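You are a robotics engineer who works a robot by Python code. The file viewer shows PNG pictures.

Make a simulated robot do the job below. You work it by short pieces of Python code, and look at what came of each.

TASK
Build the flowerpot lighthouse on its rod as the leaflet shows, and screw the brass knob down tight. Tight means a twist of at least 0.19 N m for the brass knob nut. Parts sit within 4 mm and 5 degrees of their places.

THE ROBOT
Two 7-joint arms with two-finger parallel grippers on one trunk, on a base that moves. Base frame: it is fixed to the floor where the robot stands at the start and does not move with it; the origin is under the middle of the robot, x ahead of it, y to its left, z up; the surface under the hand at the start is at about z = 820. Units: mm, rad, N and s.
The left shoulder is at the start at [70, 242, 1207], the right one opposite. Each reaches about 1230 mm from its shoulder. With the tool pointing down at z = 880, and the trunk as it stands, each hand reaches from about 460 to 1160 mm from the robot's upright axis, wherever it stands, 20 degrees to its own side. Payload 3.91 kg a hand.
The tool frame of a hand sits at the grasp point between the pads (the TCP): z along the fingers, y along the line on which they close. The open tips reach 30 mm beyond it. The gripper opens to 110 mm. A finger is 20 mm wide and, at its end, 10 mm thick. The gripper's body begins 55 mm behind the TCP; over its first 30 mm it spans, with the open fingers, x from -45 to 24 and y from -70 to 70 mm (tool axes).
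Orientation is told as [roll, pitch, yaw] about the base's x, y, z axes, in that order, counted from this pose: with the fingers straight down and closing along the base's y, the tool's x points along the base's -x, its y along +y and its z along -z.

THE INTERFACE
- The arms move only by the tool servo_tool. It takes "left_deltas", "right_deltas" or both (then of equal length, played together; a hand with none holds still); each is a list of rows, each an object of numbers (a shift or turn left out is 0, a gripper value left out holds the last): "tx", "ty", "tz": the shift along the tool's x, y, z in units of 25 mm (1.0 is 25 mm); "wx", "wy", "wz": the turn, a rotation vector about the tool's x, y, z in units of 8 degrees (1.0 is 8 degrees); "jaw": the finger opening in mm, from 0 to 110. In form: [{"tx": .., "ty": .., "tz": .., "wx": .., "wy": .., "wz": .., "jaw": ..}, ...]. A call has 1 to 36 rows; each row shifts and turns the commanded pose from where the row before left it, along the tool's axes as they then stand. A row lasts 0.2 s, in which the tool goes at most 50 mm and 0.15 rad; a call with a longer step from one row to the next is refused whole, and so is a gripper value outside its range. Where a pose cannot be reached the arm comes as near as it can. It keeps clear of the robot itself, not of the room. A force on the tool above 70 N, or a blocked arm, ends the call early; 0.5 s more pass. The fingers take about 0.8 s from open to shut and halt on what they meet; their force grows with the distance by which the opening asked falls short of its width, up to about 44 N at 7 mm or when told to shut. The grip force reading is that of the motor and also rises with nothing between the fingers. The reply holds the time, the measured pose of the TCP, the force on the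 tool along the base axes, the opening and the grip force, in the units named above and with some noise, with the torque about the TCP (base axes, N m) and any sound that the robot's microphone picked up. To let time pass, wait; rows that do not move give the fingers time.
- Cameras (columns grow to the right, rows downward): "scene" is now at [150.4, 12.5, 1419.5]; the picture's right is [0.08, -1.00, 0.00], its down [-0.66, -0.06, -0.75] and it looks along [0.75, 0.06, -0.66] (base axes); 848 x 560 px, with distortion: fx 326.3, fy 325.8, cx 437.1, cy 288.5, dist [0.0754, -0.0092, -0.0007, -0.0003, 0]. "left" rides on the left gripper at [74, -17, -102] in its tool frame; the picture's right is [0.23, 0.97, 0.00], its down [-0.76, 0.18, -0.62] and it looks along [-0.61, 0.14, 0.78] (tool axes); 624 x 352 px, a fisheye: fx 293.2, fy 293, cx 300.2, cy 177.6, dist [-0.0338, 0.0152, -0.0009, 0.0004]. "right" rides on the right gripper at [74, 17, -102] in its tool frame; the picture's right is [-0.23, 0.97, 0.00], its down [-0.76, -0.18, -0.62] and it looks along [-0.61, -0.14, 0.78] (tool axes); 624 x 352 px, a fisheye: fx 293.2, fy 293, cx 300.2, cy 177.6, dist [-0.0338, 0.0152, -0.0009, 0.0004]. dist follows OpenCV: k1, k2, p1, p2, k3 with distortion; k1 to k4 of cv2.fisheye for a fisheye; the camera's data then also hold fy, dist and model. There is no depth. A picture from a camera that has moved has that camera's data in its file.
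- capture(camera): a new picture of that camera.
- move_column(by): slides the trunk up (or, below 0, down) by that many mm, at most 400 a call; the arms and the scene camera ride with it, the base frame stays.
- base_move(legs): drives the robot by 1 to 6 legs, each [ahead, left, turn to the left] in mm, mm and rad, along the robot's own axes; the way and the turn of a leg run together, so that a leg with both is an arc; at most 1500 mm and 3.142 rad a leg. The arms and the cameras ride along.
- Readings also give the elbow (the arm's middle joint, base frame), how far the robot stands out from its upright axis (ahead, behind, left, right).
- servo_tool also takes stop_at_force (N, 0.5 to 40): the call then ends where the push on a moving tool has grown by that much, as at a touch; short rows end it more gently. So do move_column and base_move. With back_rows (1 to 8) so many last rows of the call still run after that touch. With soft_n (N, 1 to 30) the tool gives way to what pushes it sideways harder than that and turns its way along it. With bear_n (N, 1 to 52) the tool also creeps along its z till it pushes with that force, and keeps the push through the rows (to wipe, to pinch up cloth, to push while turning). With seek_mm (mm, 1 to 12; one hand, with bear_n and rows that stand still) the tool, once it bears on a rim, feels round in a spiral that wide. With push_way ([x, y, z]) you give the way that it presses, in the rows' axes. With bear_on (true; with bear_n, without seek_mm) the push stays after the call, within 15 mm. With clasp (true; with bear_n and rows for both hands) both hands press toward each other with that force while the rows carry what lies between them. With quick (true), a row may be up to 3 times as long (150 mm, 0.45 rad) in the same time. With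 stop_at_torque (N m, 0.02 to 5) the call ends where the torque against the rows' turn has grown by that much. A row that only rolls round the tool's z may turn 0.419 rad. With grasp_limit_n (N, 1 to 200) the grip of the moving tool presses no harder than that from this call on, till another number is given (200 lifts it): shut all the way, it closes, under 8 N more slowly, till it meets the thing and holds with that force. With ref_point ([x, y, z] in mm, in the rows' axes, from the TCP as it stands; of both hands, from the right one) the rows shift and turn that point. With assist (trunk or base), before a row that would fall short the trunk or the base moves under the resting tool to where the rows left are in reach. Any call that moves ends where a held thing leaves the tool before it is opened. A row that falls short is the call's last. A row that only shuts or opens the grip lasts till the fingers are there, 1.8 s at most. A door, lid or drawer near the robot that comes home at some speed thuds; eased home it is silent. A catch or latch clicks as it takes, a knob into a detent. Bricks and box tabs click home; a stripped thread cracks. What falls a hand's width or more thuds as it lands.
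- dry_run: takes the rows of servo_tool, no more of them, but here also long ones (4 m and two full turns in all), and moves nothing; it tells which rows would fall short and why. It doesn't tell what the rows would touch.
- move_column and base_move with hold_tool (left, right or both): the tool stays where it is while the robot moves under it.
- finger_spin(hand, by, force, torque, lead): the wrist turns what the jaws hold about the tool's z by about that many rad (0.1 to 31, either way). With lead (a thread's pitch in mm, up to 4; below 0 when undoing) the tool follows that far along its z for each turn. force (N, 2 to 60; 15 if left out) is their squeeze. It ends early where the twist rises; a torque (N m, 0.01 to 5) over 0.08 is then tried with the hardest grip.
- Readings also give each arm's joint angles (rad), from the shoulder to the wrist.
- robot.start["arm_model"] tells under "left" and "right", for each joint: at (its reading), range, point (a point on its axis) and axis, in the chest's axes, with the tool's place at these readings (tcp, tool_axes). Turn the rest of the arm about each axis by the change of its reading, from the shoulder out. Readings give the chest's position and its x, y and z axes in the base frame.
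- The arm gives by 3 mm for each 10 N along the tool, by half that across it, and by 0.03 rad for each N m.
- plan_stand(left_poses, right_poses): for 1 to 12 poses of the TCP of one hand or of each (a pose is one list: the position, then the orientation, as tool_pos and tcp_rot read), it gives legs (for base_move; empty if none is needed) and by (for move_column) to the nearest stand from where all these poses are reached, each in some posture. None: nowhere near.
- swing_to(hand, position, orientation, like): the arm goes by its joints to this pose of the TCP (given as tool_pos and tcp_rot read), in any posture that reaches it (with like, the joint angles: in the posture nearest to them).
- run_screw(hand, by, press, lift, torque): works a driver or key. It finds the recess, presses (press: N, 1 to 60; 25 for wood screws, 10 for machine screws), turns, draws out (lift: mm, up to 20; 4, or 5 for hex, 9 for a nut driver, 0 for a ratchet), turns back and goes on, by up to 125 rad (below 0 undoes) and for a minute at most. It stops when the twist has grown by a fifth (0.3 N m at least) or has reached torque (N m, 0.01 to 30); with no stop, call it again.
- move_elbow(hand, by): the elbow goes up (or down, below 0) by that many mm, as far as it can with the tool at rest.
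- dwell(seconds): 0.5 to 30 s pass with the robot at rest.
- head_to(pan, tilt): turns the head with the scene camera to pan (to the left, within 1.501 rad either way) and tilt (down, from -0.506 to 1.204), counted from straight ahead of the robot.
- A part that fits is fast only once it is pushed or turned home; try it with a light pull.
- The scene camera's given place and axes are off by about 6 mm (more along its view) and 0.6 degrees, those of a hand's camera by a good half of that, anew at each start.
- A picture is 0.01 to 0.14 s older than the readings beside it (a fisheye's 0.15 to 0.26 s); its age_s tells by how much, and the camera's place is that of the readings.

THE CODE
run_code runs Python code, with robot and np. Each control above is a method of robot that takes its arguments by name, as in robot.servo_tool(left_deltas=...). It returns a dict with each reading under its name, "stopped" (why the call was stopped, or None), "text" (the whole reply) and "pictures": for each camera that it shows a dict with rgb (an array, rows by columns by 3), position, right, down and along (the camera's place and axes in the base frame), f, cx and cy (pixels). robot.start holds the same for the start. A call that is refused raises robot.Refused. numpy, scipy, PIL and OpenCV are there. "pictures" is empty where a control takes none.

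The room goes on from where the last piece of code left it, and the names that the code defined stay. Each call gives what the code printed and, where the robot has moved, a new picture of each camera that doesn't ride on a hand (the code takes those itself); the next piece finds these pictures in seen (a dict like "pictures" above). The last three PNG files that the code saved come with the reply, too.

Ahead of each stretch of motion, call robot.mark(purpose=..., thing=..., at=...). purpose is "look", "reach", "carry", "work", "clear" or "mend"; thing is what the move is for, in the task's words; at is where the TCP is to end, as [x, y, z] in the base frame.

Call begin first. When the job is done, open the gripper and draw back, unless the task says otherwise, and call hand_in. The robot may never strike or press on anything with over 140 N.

Request:
begin()

```text
The code runs in /workdir/runs/start0.
clock: 0.0
left_tool_pos: [593.6, 512.6, 1143.6]
left_tcp_rot: [0.001, 0.002, 0.0]
left_force: [-0.2, -0.2, 0.3]
left_ft_torque: [-0.03, -0.03, -0.02]
left_gripper_width: 109.7
left_finger_force: 0.1
left_joint angles: [0.834, 1.309, -0.443, 2.079, 1.606, -2.007, 0.674]
left_elbow: [209.9, 763.0, 1126.8]
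right_tool_pos: [640.1, 27.9, 1159.6]
right_tcp_rot: [-0.001, -0.001, 0.0]
right_force: [0.0, 0.3, 0.0]
right_ft_torque: [-0.02, 0.03, -0.01]
right_gripper_width: 109.9
right_finger_force: 0.0
right_joint angles: [1.414, 0.408, -1.096, 1.972, -1.555, 2.002, -1.611]
right_elbow: [573.0, -427.3, 1143.4]
trunk travel left (down, up): [-652.0, 288.0]
robot x, y, heading: [0.4, 1.2, -0.002]
stands out: [691.0, 270.0, 858.0, 512.0]
chest position: [10.3, 3.4, 1205.9]
chest axes: [[1.0, 0.0, -0.0085], [0.0, 1.0, -0.0035], [0.0085, 0.0035, 1.0]]
head pan, tilt: [0.084, 0.716]
at 0 s; pictures: scene
```

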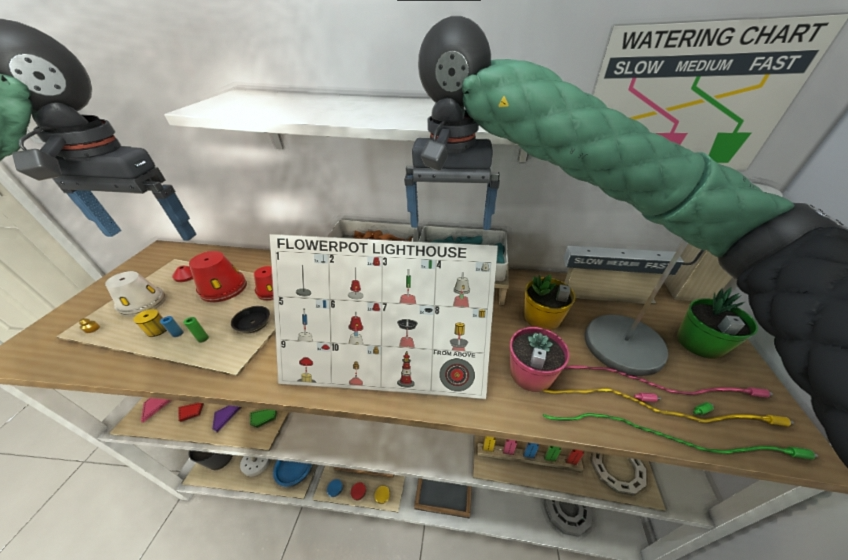

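```python
from PIL import Image
import cv2, json
print(robot.start.keys())
print({k:(v if k!='rgb' else v.shape) for k,v in robot.start['pictures']['scene'].items()})
r=robot.capture(camera='scene'); print(r['text'])
s=r['pictures']['scene']
im=Image.fromarray(s['rgb'])
im.crop((260,225,510,405)).resize((1500,1080),Image.LANCZOS).save('leaf.png')
l=robot.capture(camera='left')['pictures']['left']; rr=robot.capture(camera='right')['pictures']['right']
Image.fromarray(l['rgb']).resize((1248,704),Image.LANCZOS).save('l.png')
Image.fromarray(rr['rgb']).resize((1248,704),Image.LANCZOS).save('r.png')
print(robot.start['arm_model'])
```

```text
dict_keys(['stopped', 'text', 'clock', 'left_tool_pos', 'left_tcp_rot', 'left_force', 'left_ft_torque', 'left_gripper_width', 'left_finger_force', 'left_joint angles', 'left_elbow', 'right_tool_pos', 'right_tcp_rot', 'right_force', 'right_ft_torque', 'right_gripper_width', 'right_finger_force', 'right_joint angles', 'right_elbow', 'trunk travel left (down, up)', 'robot x, y, heading', 'stands out', 'chest position', 'chest axes', 'head pan, tilt', 'pictures', 'arm_model'])
{'position': array([ 150.4,   12.5, 1419.5]), 'right': array([ 0.0842, -0.9964,  0.0028]), 'down': array([-0.6604, -0.0579, -0.7487]), 'along': array([ 0.7462,  0.0612, -0.6629]), 'f': 326.3, 'cx': 437.1, 'cy': 288.5, 'fy': 325.8, 'dist': array([ 0.0754, -0.0092, -0.0007, -0.0003,  0.    ]), 'model': 'radial', 'age_s': 0.048, 'rgb': (560, 848, 3)}
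taken
{'left': {'at': [0.83409, 1.30917, -0.44384, 2.07851, 1.60518, -2.00661, 0.67352], 'range': [[-1.15192, 2.96706], [-0.40143, 2.56563], [-2.56563, 2.56563], [0.03491, 2.51327], [-2.86234, 2.86234], [-2.00713, 2.00713], [-3.00197, 3.00197]], 'point': [[59.8, 151.7, 1.8], [59.7, 238.3, 2.1], [91.1, 395.1, -25.3], [197.9, 756.8, -74.4], [332.7, 695.4, -4.1], [571.0, 502.5, 141.6], [571.9, 502.9, 86.6]], 'axis': [[0.0, -1.0, -0.0035], [0.6656, -0.0026, 0.7463], [-0.193, -0.9666, 0.1688], [0.3652, -0.2304, -0.902], [-0.702, 0.5682, -0.4294], [-0.6236, -0.7816, -0.0147], [-0.0155, -0.0065, 0.9999]], 'slides': [False, False, False, False, False, False, False], 'tcp': [574.0, 503.7, -48.3], 'tool_axes': [[-0.9999, 0.0001, -0.0155], [0.0, 1.0, 0.0065], [0.0155, 0.0065, -0.9999]]}, 'right': {'at': [1.41372, 0.40911, -1.09624, 1.97205, -1.55422, 2.00242, -1.61146], 'range': [[-1.15192, 2.96706], [-0.40143, 2.56563], [-2.56563, 2.56563], [0.03491, 2.51327], [-2.86234, 2.86234], [-2.00713, 2.00713], [-3.00197, 3.00197]], 'point': [[59.8, -160.1, 0.7], [59.8, -246.7, 0.4], [207.0, -311.2, -21.9], [566.0, -431.3, -58.9], [607.8, -288.5, 10.0], [618.0, 18.8, 154.0], [618.9, 19.1, 99.0]], 'axis': [[0.0, -1.0, -0.0035], [-0.148, 0.0034, -0.989], [0.9074, -0.3972, -0.1372], [-0.0481, -0.4224, 0.9051], [0.03, 0.9051, 0.424], [-0.9991, 0.0405, -0.0159], [0.0161, 0.0057, -0.9999]], 'slides': [False, False, False, False, False, False, False], 'tcp': [621.1, 19.9, -36.0], 'tool_axes': [[-0.9999, -0.0001, -0.0161], [-0.0002, 1.0, 0.0057], [0.0161, 0.0057, -0.9999]]}}
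at 0 s; pictures: leaf.png, l.png, r.png
```

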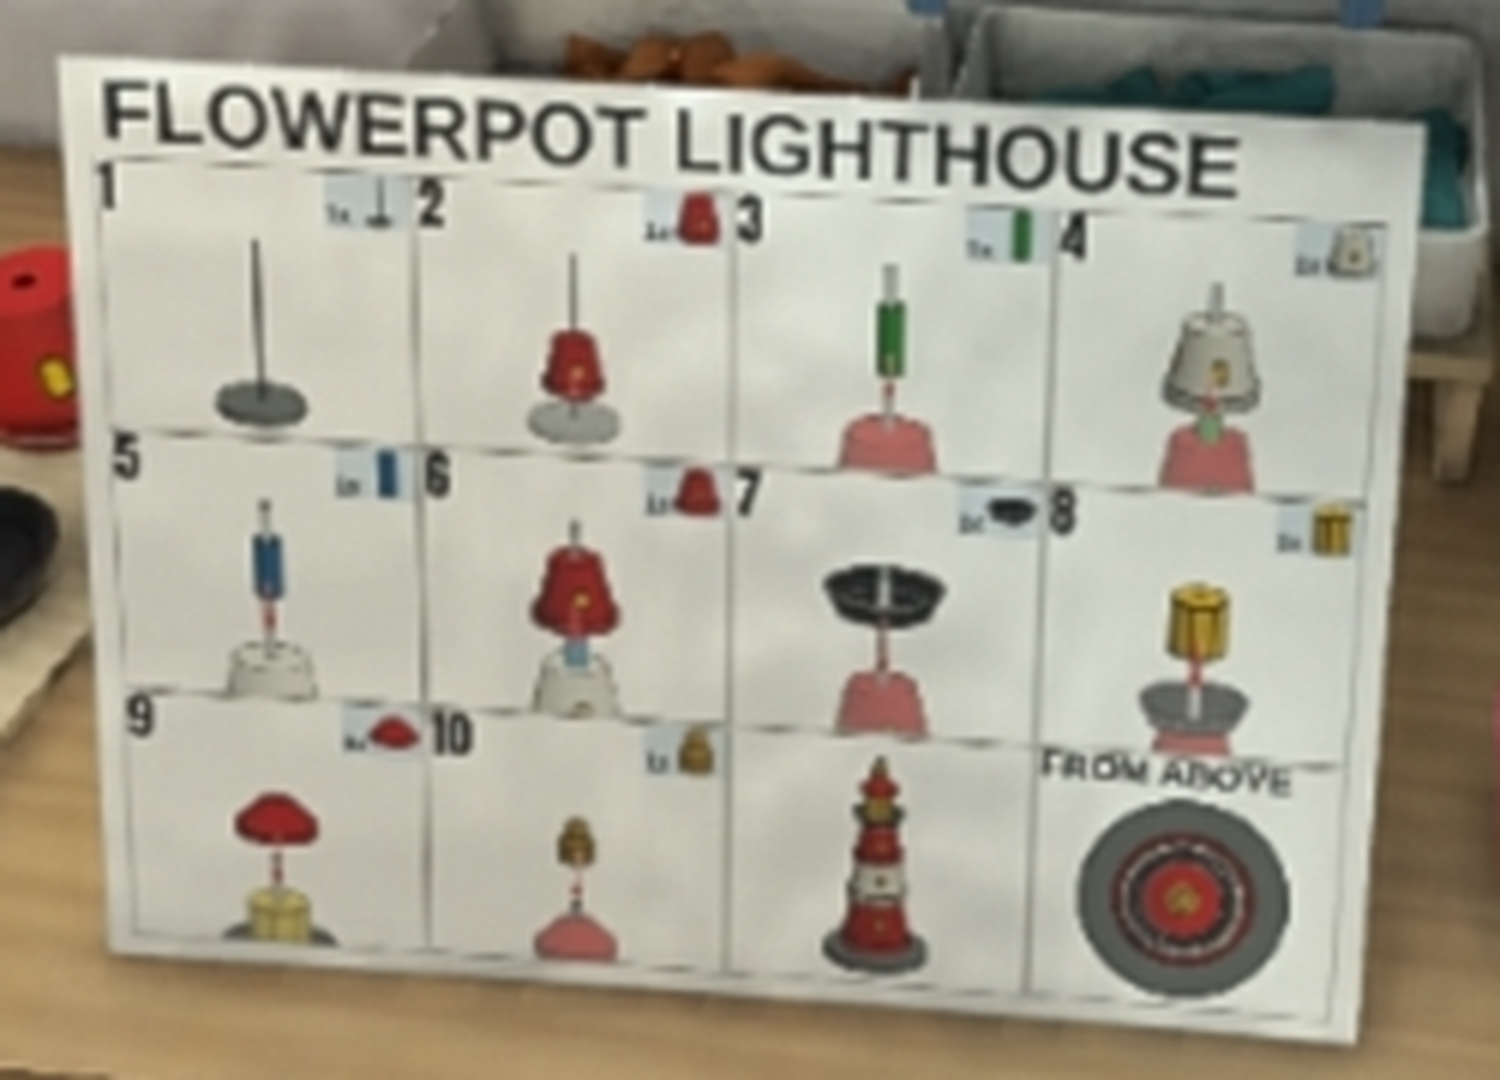

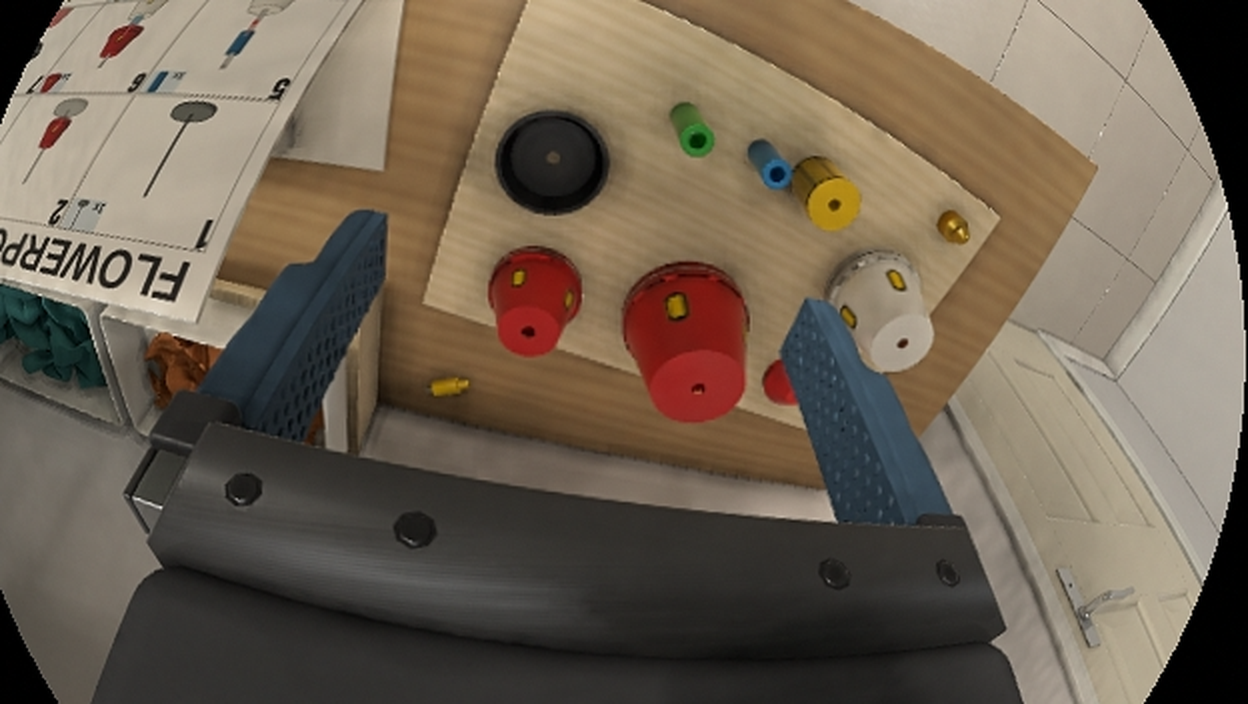

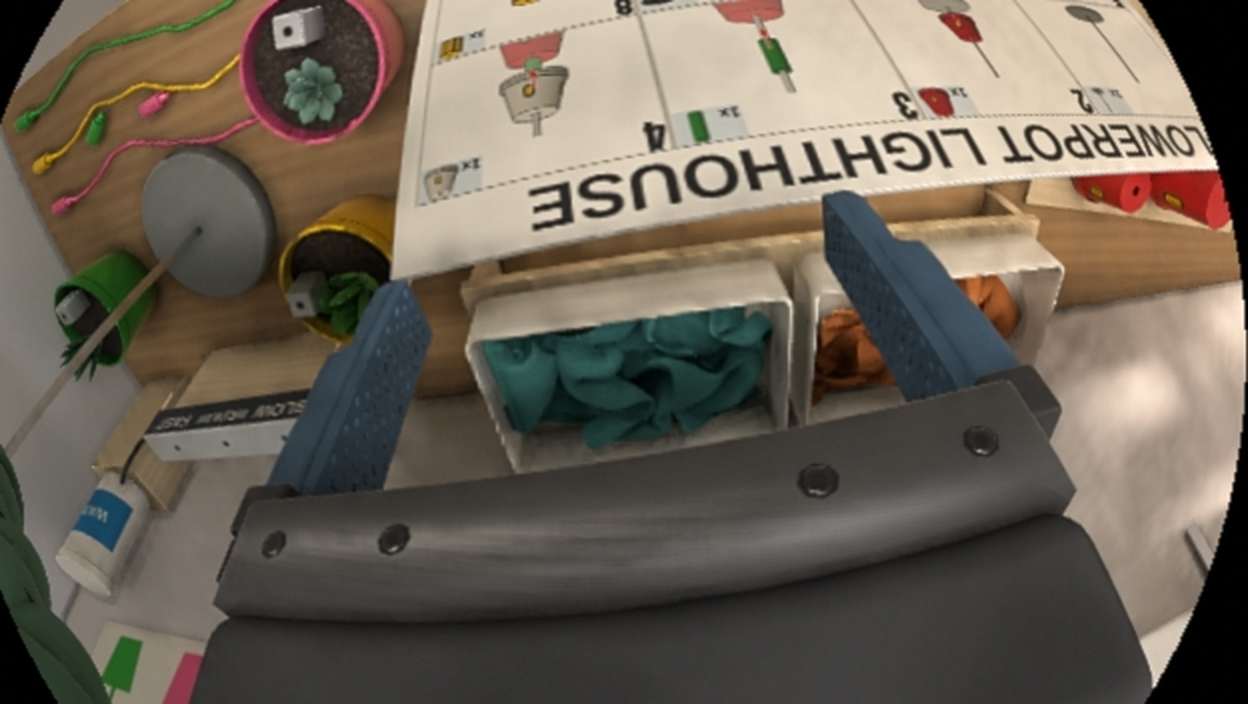

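```python
import time
from scipy.spatial.transform import Rotation as Rot
from scipy.optimize import least_squares
from PIL import ImageDraw
np.set_printoptions(precision=3,suppress=True,linewidth=150)
def Kmat(c): return np.array([[c['f'],0,c['cx']],[0,c['fy'],c['cy']],[0,0,1.]])
def Rcam(c):
    M=np.array([c['right'],c['down'],c['along']],float).T
    u,s,vt=np.linalg.svd(M); return u@vt
def ray(c,uv):
    p=np.array(uv,float).reshape(-1,1,2)
    if c['model']=='radial': n=cv2.undistortPointsIter(p,Kmat(c),np.array(c['dist']),None,None,(3,100,1e-9))
    else: n=cv2.fisheye.undistortPoints(p,Kmat(c),np.array(c['dist'],float)[:4])
    n=n.reshape(-1,2); d=np.c_[n,np.ones(len(n))]@Rcam(c).T
    d/=np.linalg.norm(d,axis=1)[:,None]
    return d if np.ndim(uv)>1 else d[0]
def proj(c,P):
    one=np.ndim(P)==1
    Q=(np.array(P,float).reshape(-1,3)-c['position'])@Rcam(c)
    if c['model']=='radial':
        uv=cv2.projectPoints(Q.reshape(-1,1,3),np.zeros(3),np.zeros(3),Kmat(c),np.array(c['dist']))[0].reshape(-1,2)
    else:
        rr_=np.hypot(Q[:,0],Q[:,1])+1e-12; th=np.arctan2(rr_,Q[:,2]); k=c['dist']
        td=th*(1+k[0]*th**2+k[1]*th**4+k[2]*th**6+k[3]*th**8)
        uv=np.c_[c['f']*td*Q[:,0]/rr_+c['cx'],c['fy']*td*Q[:,1]/rr_+c['cy']]
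    return uv[0] if one else uv
def onz(c,uv,z):
    d=ray(c,uv); return c['position']+d*(z-c['position'][2])/d[2]
def tri(obs):
    A=np.zeros((3,3));b=np.zeros(3)
    for c,uv in obs:
        d=ray(c,uv);M=np.eye(3)-np.outer(d,d);A+=M;b+=M@c['position']
    P=np.linalg.solve(A,b)
    return P,[np.round(proj(c,P)-uv,1) for c,uv in obs]
def cap(name,n=4):
    cs=[robot.capture(camera=name)['pictures'][name] for i in range(n)]
    c=dict(cs[-1]); c['rgb']=np.mean([x['rgb'] for x in cs],0).round().astype(np.uint8)
    for k in ('position','right','down','along'): c[k]=np.mean([x[k] for x in cs],0)
    return c
def zoom(c,box,s,fn=None,pts=None,grid=10,gamma=1.0):
    a=c['rgb']
    if gamma!=1: a=(255*(a/255.)**gamma).astype(np.uint8)
    im=Image.fromarray(a).crop(box).resize((int((box[2]-box[0])*s),int((box[3]-box[1])*s)),Image.BICUBIC)
    d=ImageDraw.Draw(im)
    if grid:
        for x in range((box[0]//grid+1)*grid,box[2],grid):
            X=(x-box[0]+.5)*s; d.line([X,0,X,6],fill=(0,255,255)); d.text((X+1,6),str(x),fill=(0,255,255))
        for y in range((box[1]//grid+1)*grid,box[3],grid):
            Y=(y-box[1]+.5)*s; d.line([0,Y,6,Y],fill=(0,255,255)); d.text((7,Y-5),str(y),fill=(0,255,255))
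    if pts is not None:
        for p in np.array(pts).reshape(-1,2):
            X=(p[0]-box[0]+.5)*s;Y=(p[1]-box[1]+.5)*s; d.ellipse([X-1.3,Y-1.3,X+1.3,Y+1.3],fill=(0,255,255))
    if fn: im.save(fn)
    return im
S0=cap('scene',8);L0=cap('left',8);R0=cap('right',8)
print({k:v for k,v in L0.items() if k!='rgb'})
zoom(S0,(50,230,290,380),6,'a.png')
zoom(L0,(220,30,510,220),5,'b.png')
zoom(S0,(540,180,780,400),5,'c.png')
```

```text
{'position': array([ 519.2,  493.3, 1244.6]), 'right': array([-0.228,  0.974,  0.001]), 'down': array([0.762, 0.178, 0.622]), 'along': array([ 0.606,  0.142, -0.783]), 'f': 293.2, 'cx': 300.2, 'cy': 177.6, 'fy': 293.0, 'dist': array([-0.034,  0.015, -0.001,  0.   ]), 'model': 'fisheye', 'age_s': 0.218}
at 0 s; pictures: a.png, b.png, c.png
```

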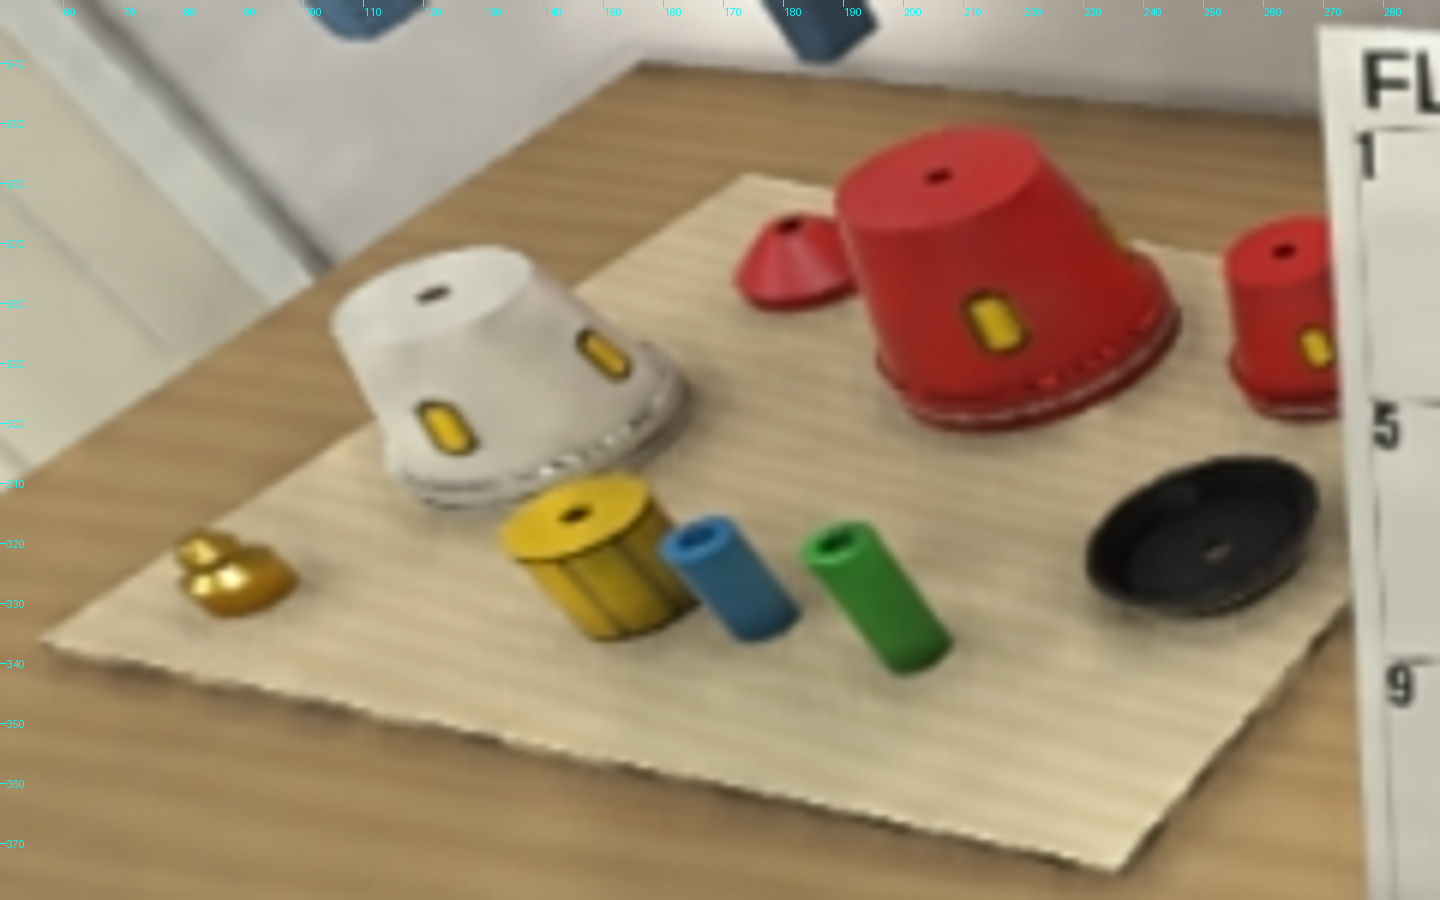

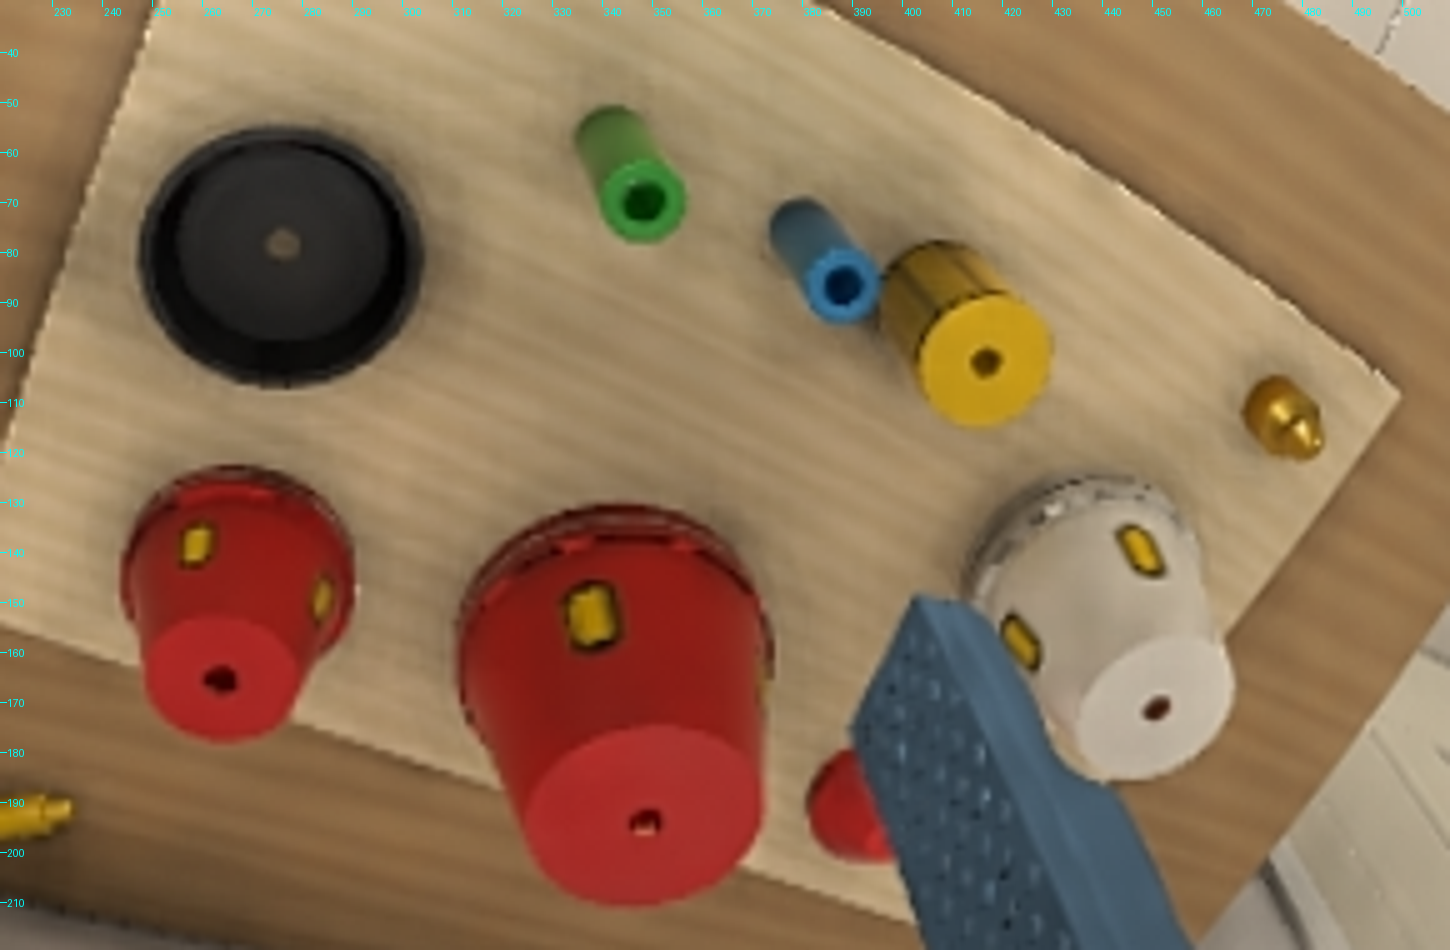

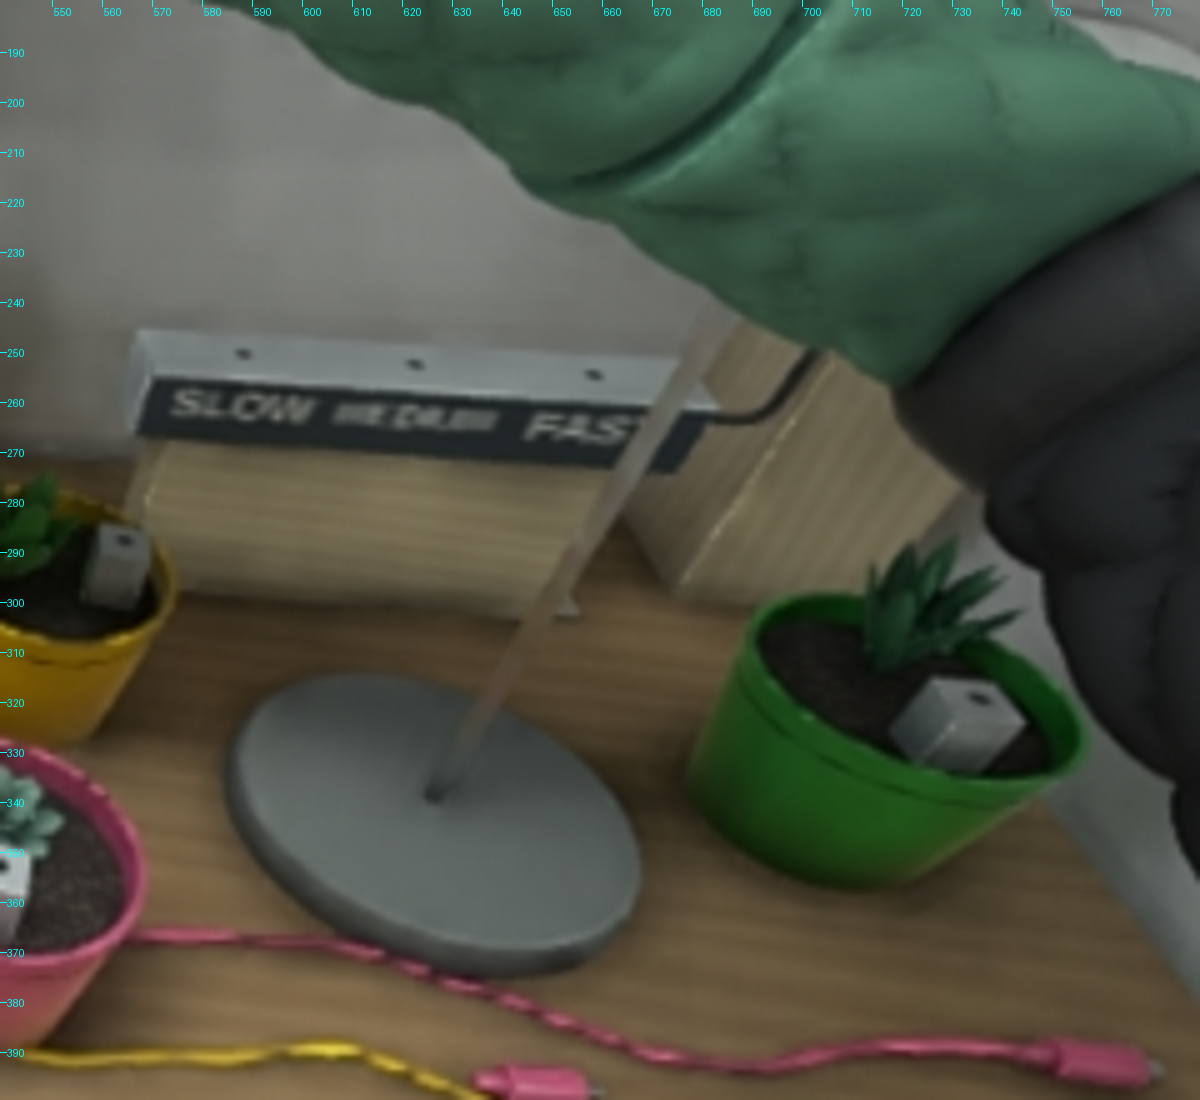

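```python
def zs(x,y): return np.array([50+x/6-.5,230+y/6-.5])
def zl(x,y): return np.array([220+x/5-.5,30+y/5-.5])
pairs={'big':((938,176),(646,822)),'white':((433,294),(1157,708)),'small':((1284,251),(220,680)),
'lantern':((576,515),(986,361)),'blue':((698,539),(843,286)),'green':((838,544),(644,201)),'saucer':((1215,551),(283,244)),
'corner':((42,641),(1402,395)),'knob':((203,545),(1305,441))}
P={}
for k,(a,b) in pairs.items():
    P[k],e=tri([(S0,zs(*a)),(L0,zl(*b))]); print(k,P[k],e)
print('rod foot',tri([(S0,(626.3,338.3)),(R0,(98.5,115))]))
for k,uv in {'leaf TL':(269.5,234),'leaf TR':(497,245.5),'leaf BL':(278,383),'leaf BR':(486,398.5)}.items(): print(k,onz(S0,uv,820))
print('leaf TL',tri([(S0,(269.5,234)),(L0,(98.5,160))]))
print('leaf TR',tri([(S0,(497,245.5)),(R0,(195.5,139.5))]))
for k,uv in {'table FL':(0,383),'table FR':(830,470),'table BL':(157,240),'table back':(565,270),'tableR':(750,340),'board FR':(235,375),'board BL':(174,259)}.items(): print(k,onz(S0,uv,820))
zoom(R0,(0,0,260,300),4,'a.png')
zoom(S0,(0,0,848,560),2,'b.png',grid=50)
```

```text
big [770.758 627.805 928.073] [array([ 1.6, -2. ]), array([ 2.4, -3.4])]
white [715.052 801.037 894.944] [array([ 3.5, -1.1]), array([ 3.1, -1.7])]
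small [771.857 500.185 897.467] [array([ 1.1, -1.8]), array([ 1.8, -3. ])]
lantern [630.487 700.232 865.338] [array([ 3.2, -1.1]), array([ 3. , -1.7])]
blue [620.712 647.527 867.759] [array([ 3.1, -1.4]), array([ 3.2, -2.2])]
green [608.67  581.429 883.837] [array([ 2.7, -1.5]), array([ 3.2, -2.5])]
saucer [659.843 493.904 833.062] [array([ 1.8, -1.7]), array([ 2.4, -2.6])]
corner [604.071 915.608 803.125] [array([ 2.5, -0.2]), array([ 1.6, -0.2])]
knob [627.26  850.805 837.924] [array([ 3.4, -0.5]), array([ 2.5, -0.6])]
rod foot (array([ 661.258, -362.216,  848.104]), [array([-1.2,  0.9]), array([-1. ,  1.3])])
leaf TL [1048.815  645.35   820.   ]
leaf TR [1052.208 -108.063  820.   ]
leaf BL [504.917 367.992 820.   ]
leaf BR [503.499 -57.207 820.   ]
leaf TL (array([ 655.179,  365.629, 1087.018]), [array([ 0.5, -1.9]), array([ 1.9, -4.3])])
leaf TR (array([ 653.868,  -53.981, 1083.976]), [array([-0.5,  0.4]), array([-1.1,  1. ])])
table FL [474.543 887.939 820.   ]
table FR [ 438.419 -602.112  820.   ]
table BL [976.638 961.35  820.   ]
table back [ 939.45  -298.782  820.   ]
tableR [ 711.62  -648.558  820.   ]
board FR [517.551 463.34  820.   ]
board BL [887.51  847.764 820.   ]
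at 0 s; pictures: a.png, b.png
```

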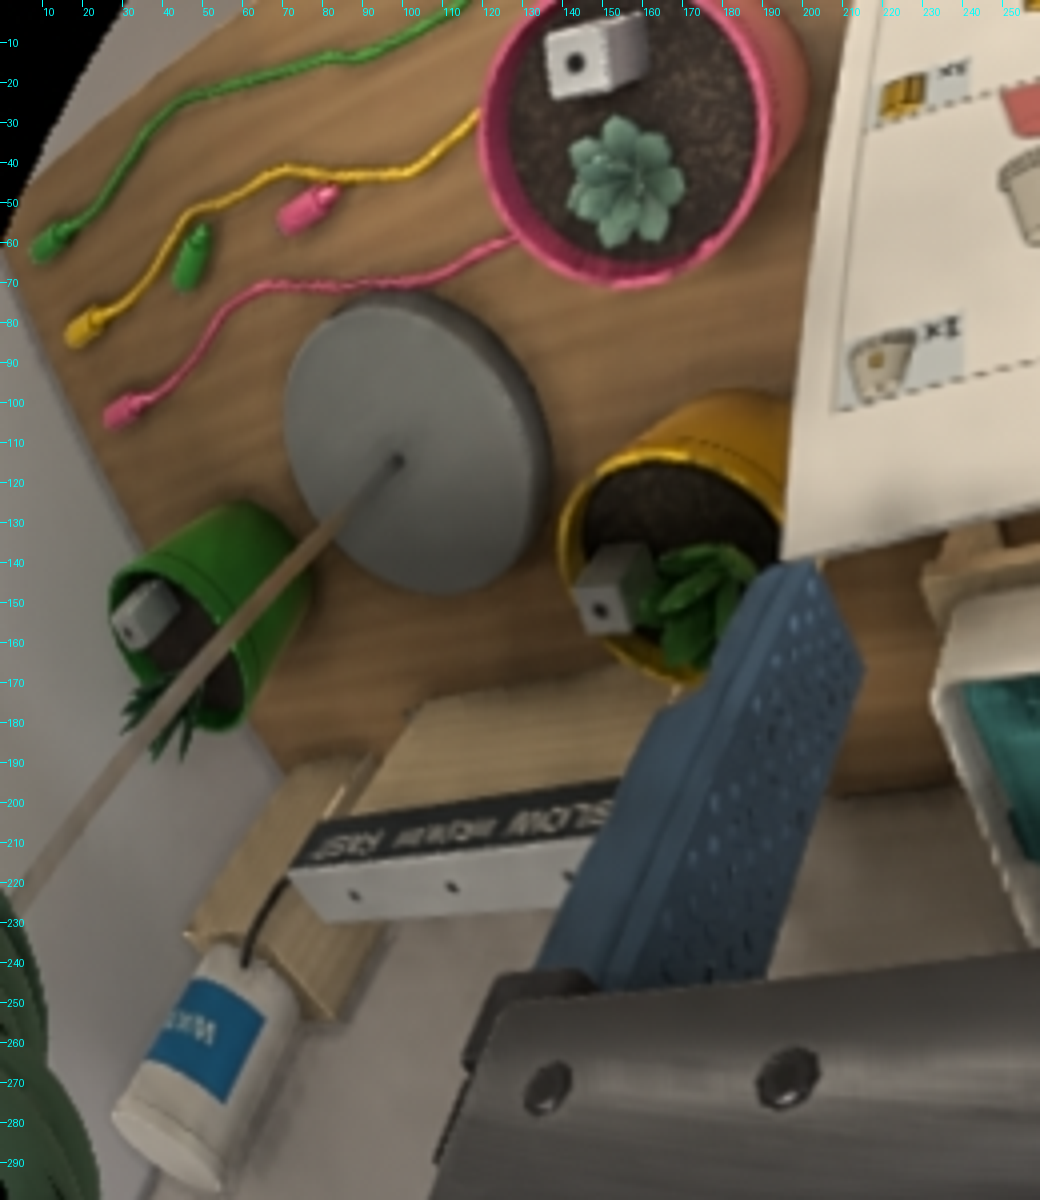

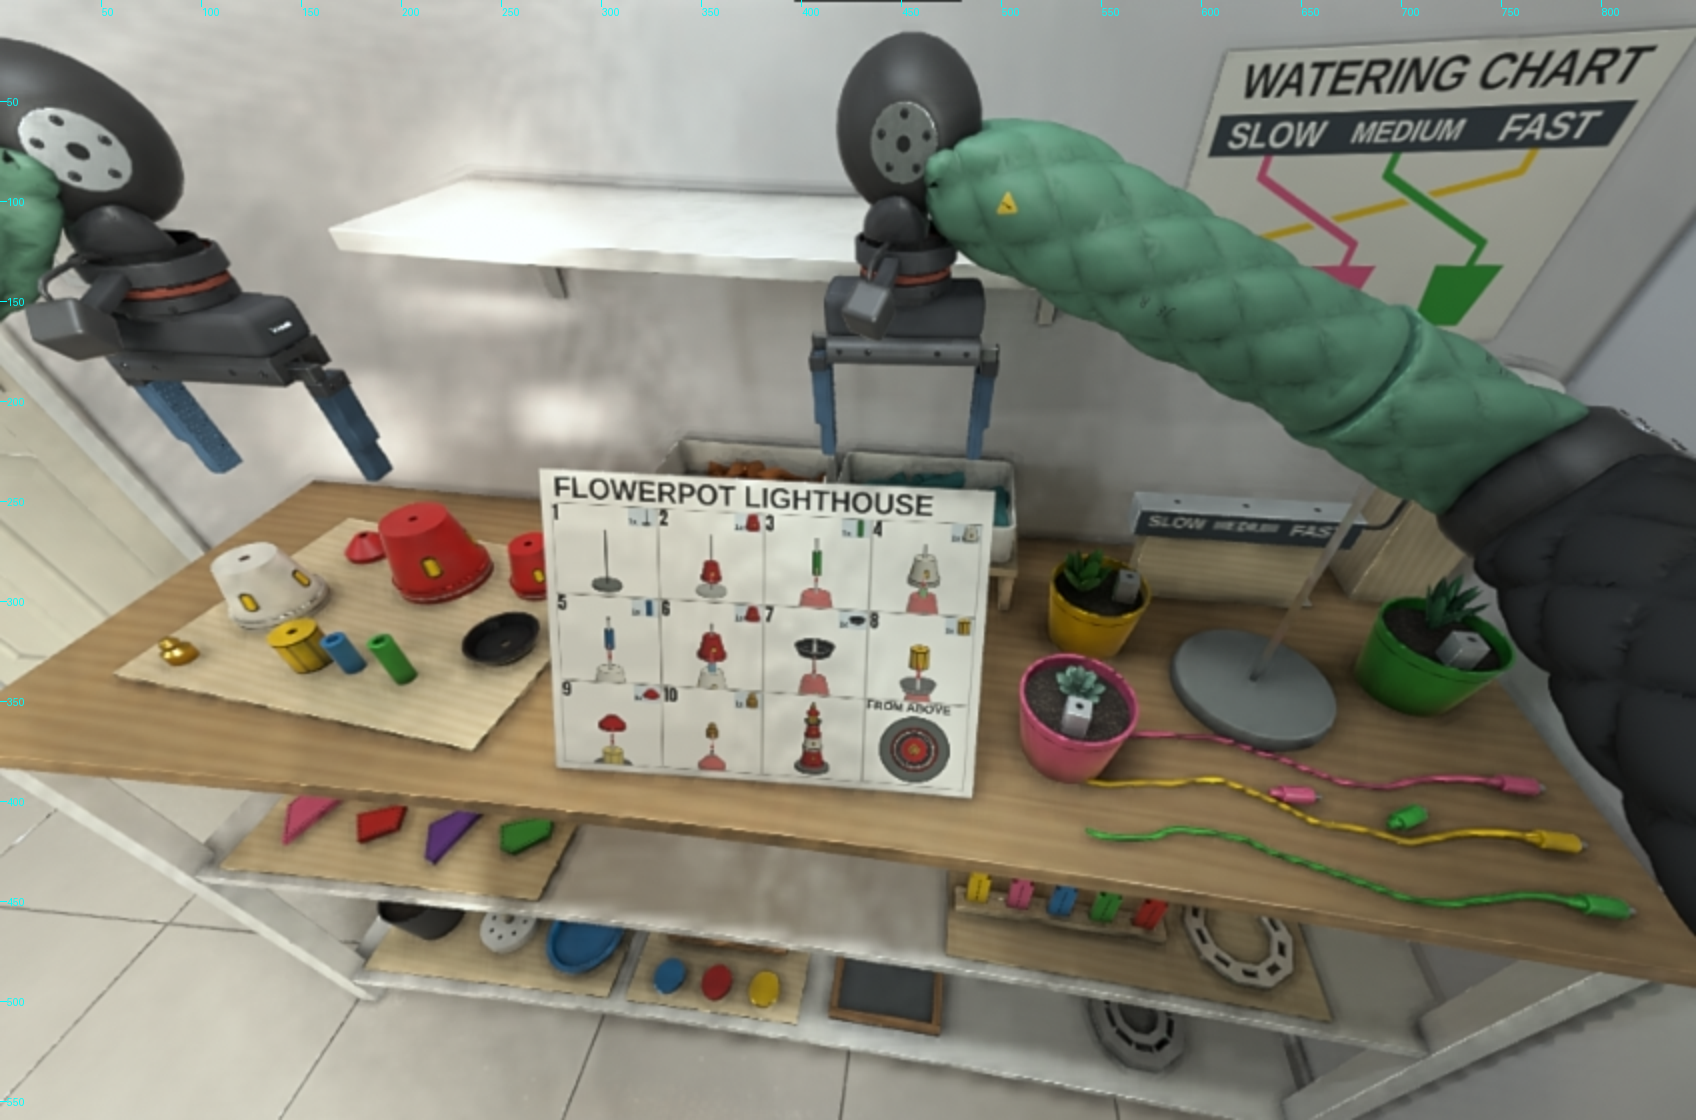

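```python
AM=robot.start['arm_model']
R00=np.diag([-1.,1,-1])
def rpy2R(r): return Rot.from_euler('xyz',r).as_matrix()@R00
def R2rpy(R): return Rot.from_matrix(R@R00.T).as_euler('xyz')
def rv(v): return Rot.from_rotvec(v).as_matrix()
def fk(h,q,cp=None,ca=None):
    m=AM[h]; R=np.eye(3); t=np.zeros(3); pts=[];axs=[]
    for i in range(7):
        a=np.array(m['axis'][i]);a=a/np.linalg.norm(a);p=np.array(m['point'][i])
        pts.append(R@p+t);axs.append(R@a)
        Ri=rv(a*(q[i]-m['at'][i])); t=t+R@(p-Ri@p); R=R@Ri
    tcp=R@np.array(m['tcp'])+t; TA=np.array(m['tool_axes']).T
    cp=np.array(robot.start['chest position'] if cp is None else cp); ca=np.array(robot.start['chest axes'] if ca is None else ca).T
    return ca@tcp+cp, ca@R@TA, np.array(pts)@ca.T+cp, np.array(axs)@ca.T
for h in ('left','right'):
    p,R,pts,axs=fk(h,robot.start[h+'_joint angles']); print(p,robot.start[h+'_tool_pos']);print(R);print(pts)
r=robot.dry_run(left_deltas=[{'tz':2,'wy':3}])
print(r)
r=robot.dry_run(left_deltas=[{'tz':0,'wz':22}])
print(r['text'])
r=robot.dry_run(left_deltas=[{'tz':0,'wz':-22}])
print(r['text'])
```

```text
[ 583.663  506.691 1151.253] [593.6, 512.6, 1143.6]
[[-1.     0.     0.007]
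 [ 0.     1.     0.003]
 [-0.007  0.003 -1.   ]]
[[  70.115  155.106 1206.661]
 [  70.018  241.707 1206.659]
 [ 101.202  398.404 1178.422]
 [ 207.614  759.92  1127.126]
 [ 342.928  698.716 1196.614]
 [ 582.264  506.239 1341.183]
 [ 582.701  506.423 1286.174]]
[ 630.985   23.858 1164.867] [640.1, 27.9, 1159.6]
[[-1.    -0.     0.009]
 [-0.     1.     0.003]
 [-0.009  0.003 -1.   ]]
[[  70.106 -156.698 1206.652]
 [  70.103 -243.299 1206.655]
 [ 217.191 -307.711 1183.36 ]
 [ 576.019 -427.544 1143.816]
 [ 618.235 -284.487 1211.932]
 [ 629.295   23.272 1354.895]
 [ 629.787   23.423 1299.887]]
{'stopped': None, 'text': 'every row is in reach', 'every row is in reach': '', 'pictures': {}}
every row is in reach
left hand would fall short: row 1 (row 1: joint 7 at its end (1 is at the shoulder); short by 0.0 mm and 0.733 rad; another posture of the arm reaches the last pose; with assist the robot looks for a place from which the rows are in reach)
at 0 s; pictures: scene
```

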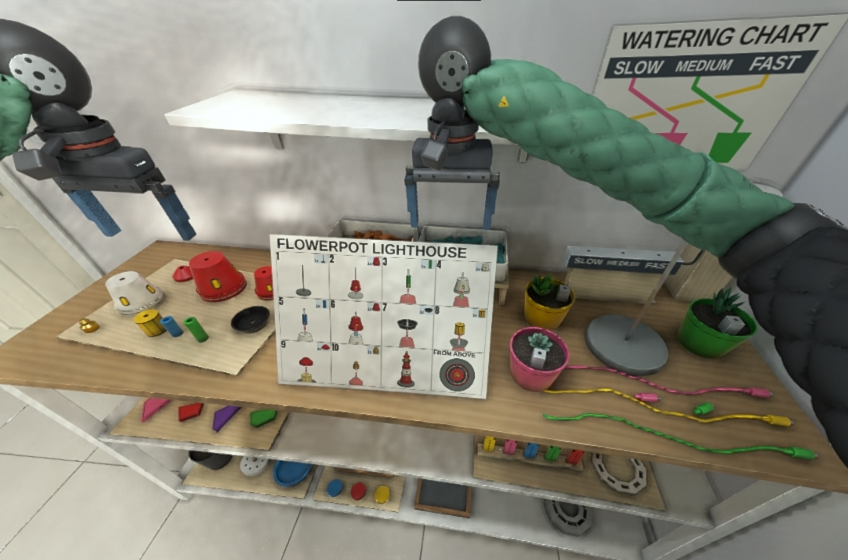

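```python
def onx(c,uv,x):
    d=ray(c,uv); return c['position']+d*(x-c['position'][0])/d[0]
for k,uv in {'corner hi':(845,30),'corner':(790,165),'shelfBL':(235,88),'chart':(612,26)}.items(): print(k,onx(S0,uv,965))
def zr(x,y): return np.array([x/4-.5,y/4-.5])
def zc(x,y): return np.array([540+x/5-.5,180+y/5-.5])
for k,(a,b) in {'pink cube':((539,353.5),zr(575,63)),'yellow cube':(zc(124,540),zr(600,610)),'green cube':(zc(980,698),zr(129,632)),
  'man2':(zc(415,364),zr(452,887)),'man3':(zc(594,375),zr(354,895)),'pink plug':(zc(1158,1070),zr(105,417)),'pinkplant':((540,340),zr(625,182))}.items():
    print(k,*tri([(S0,a),(R0,b)]))
zoom(S0,(680,0,848,260),4,'a.png',grid=20)
zoom(S0,(648,260,848,560),4,'b.png',grid=20,gamma=.7)
zoom(S0,(0,0,260,260),4,'c.png',grid=20,gamma=.7)
```

```text
corner hi [ 965.    -622.198 1343.   ]
corner [ 965.    -693.842 1115.947]
shelfBL [ 965.     526.168 1249.869]
chart [ 965.    -239.787 1361.838]
pink cube [ 542.461 -144.467  923.553] [array([-0.7,  0.3]), array([-0.9,  0.7])]
yellow cube [ 728.611 -225.44   928.669] [array([-0.9,  0.7]), array([-1. ,  1.2])]
green cube [ 658.476 -529.048  928.24 ] [array([-1.7,  1.7]), array([-1. ,  1.8])]
man2 [ 823.778 -365.296  963.835] [array([-1. ,  1.3]), array([-0.8,  1.7])]
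man3 [ 819.932 -440.516  963.754] [array([-1.1,  1.5]), array([-0.7,  1.7])]
pink plug [ 558.82  -582.14   835.873] [array([-2.3,  1.6]), array([-1.2,  1.7])]
pinkplant [ 587.343 -154.161  907.631] [array([-1.7,  0.8]), array([-2.2,  1.7])]
at 0 s; pictures: a.png, b.png, c.png
```

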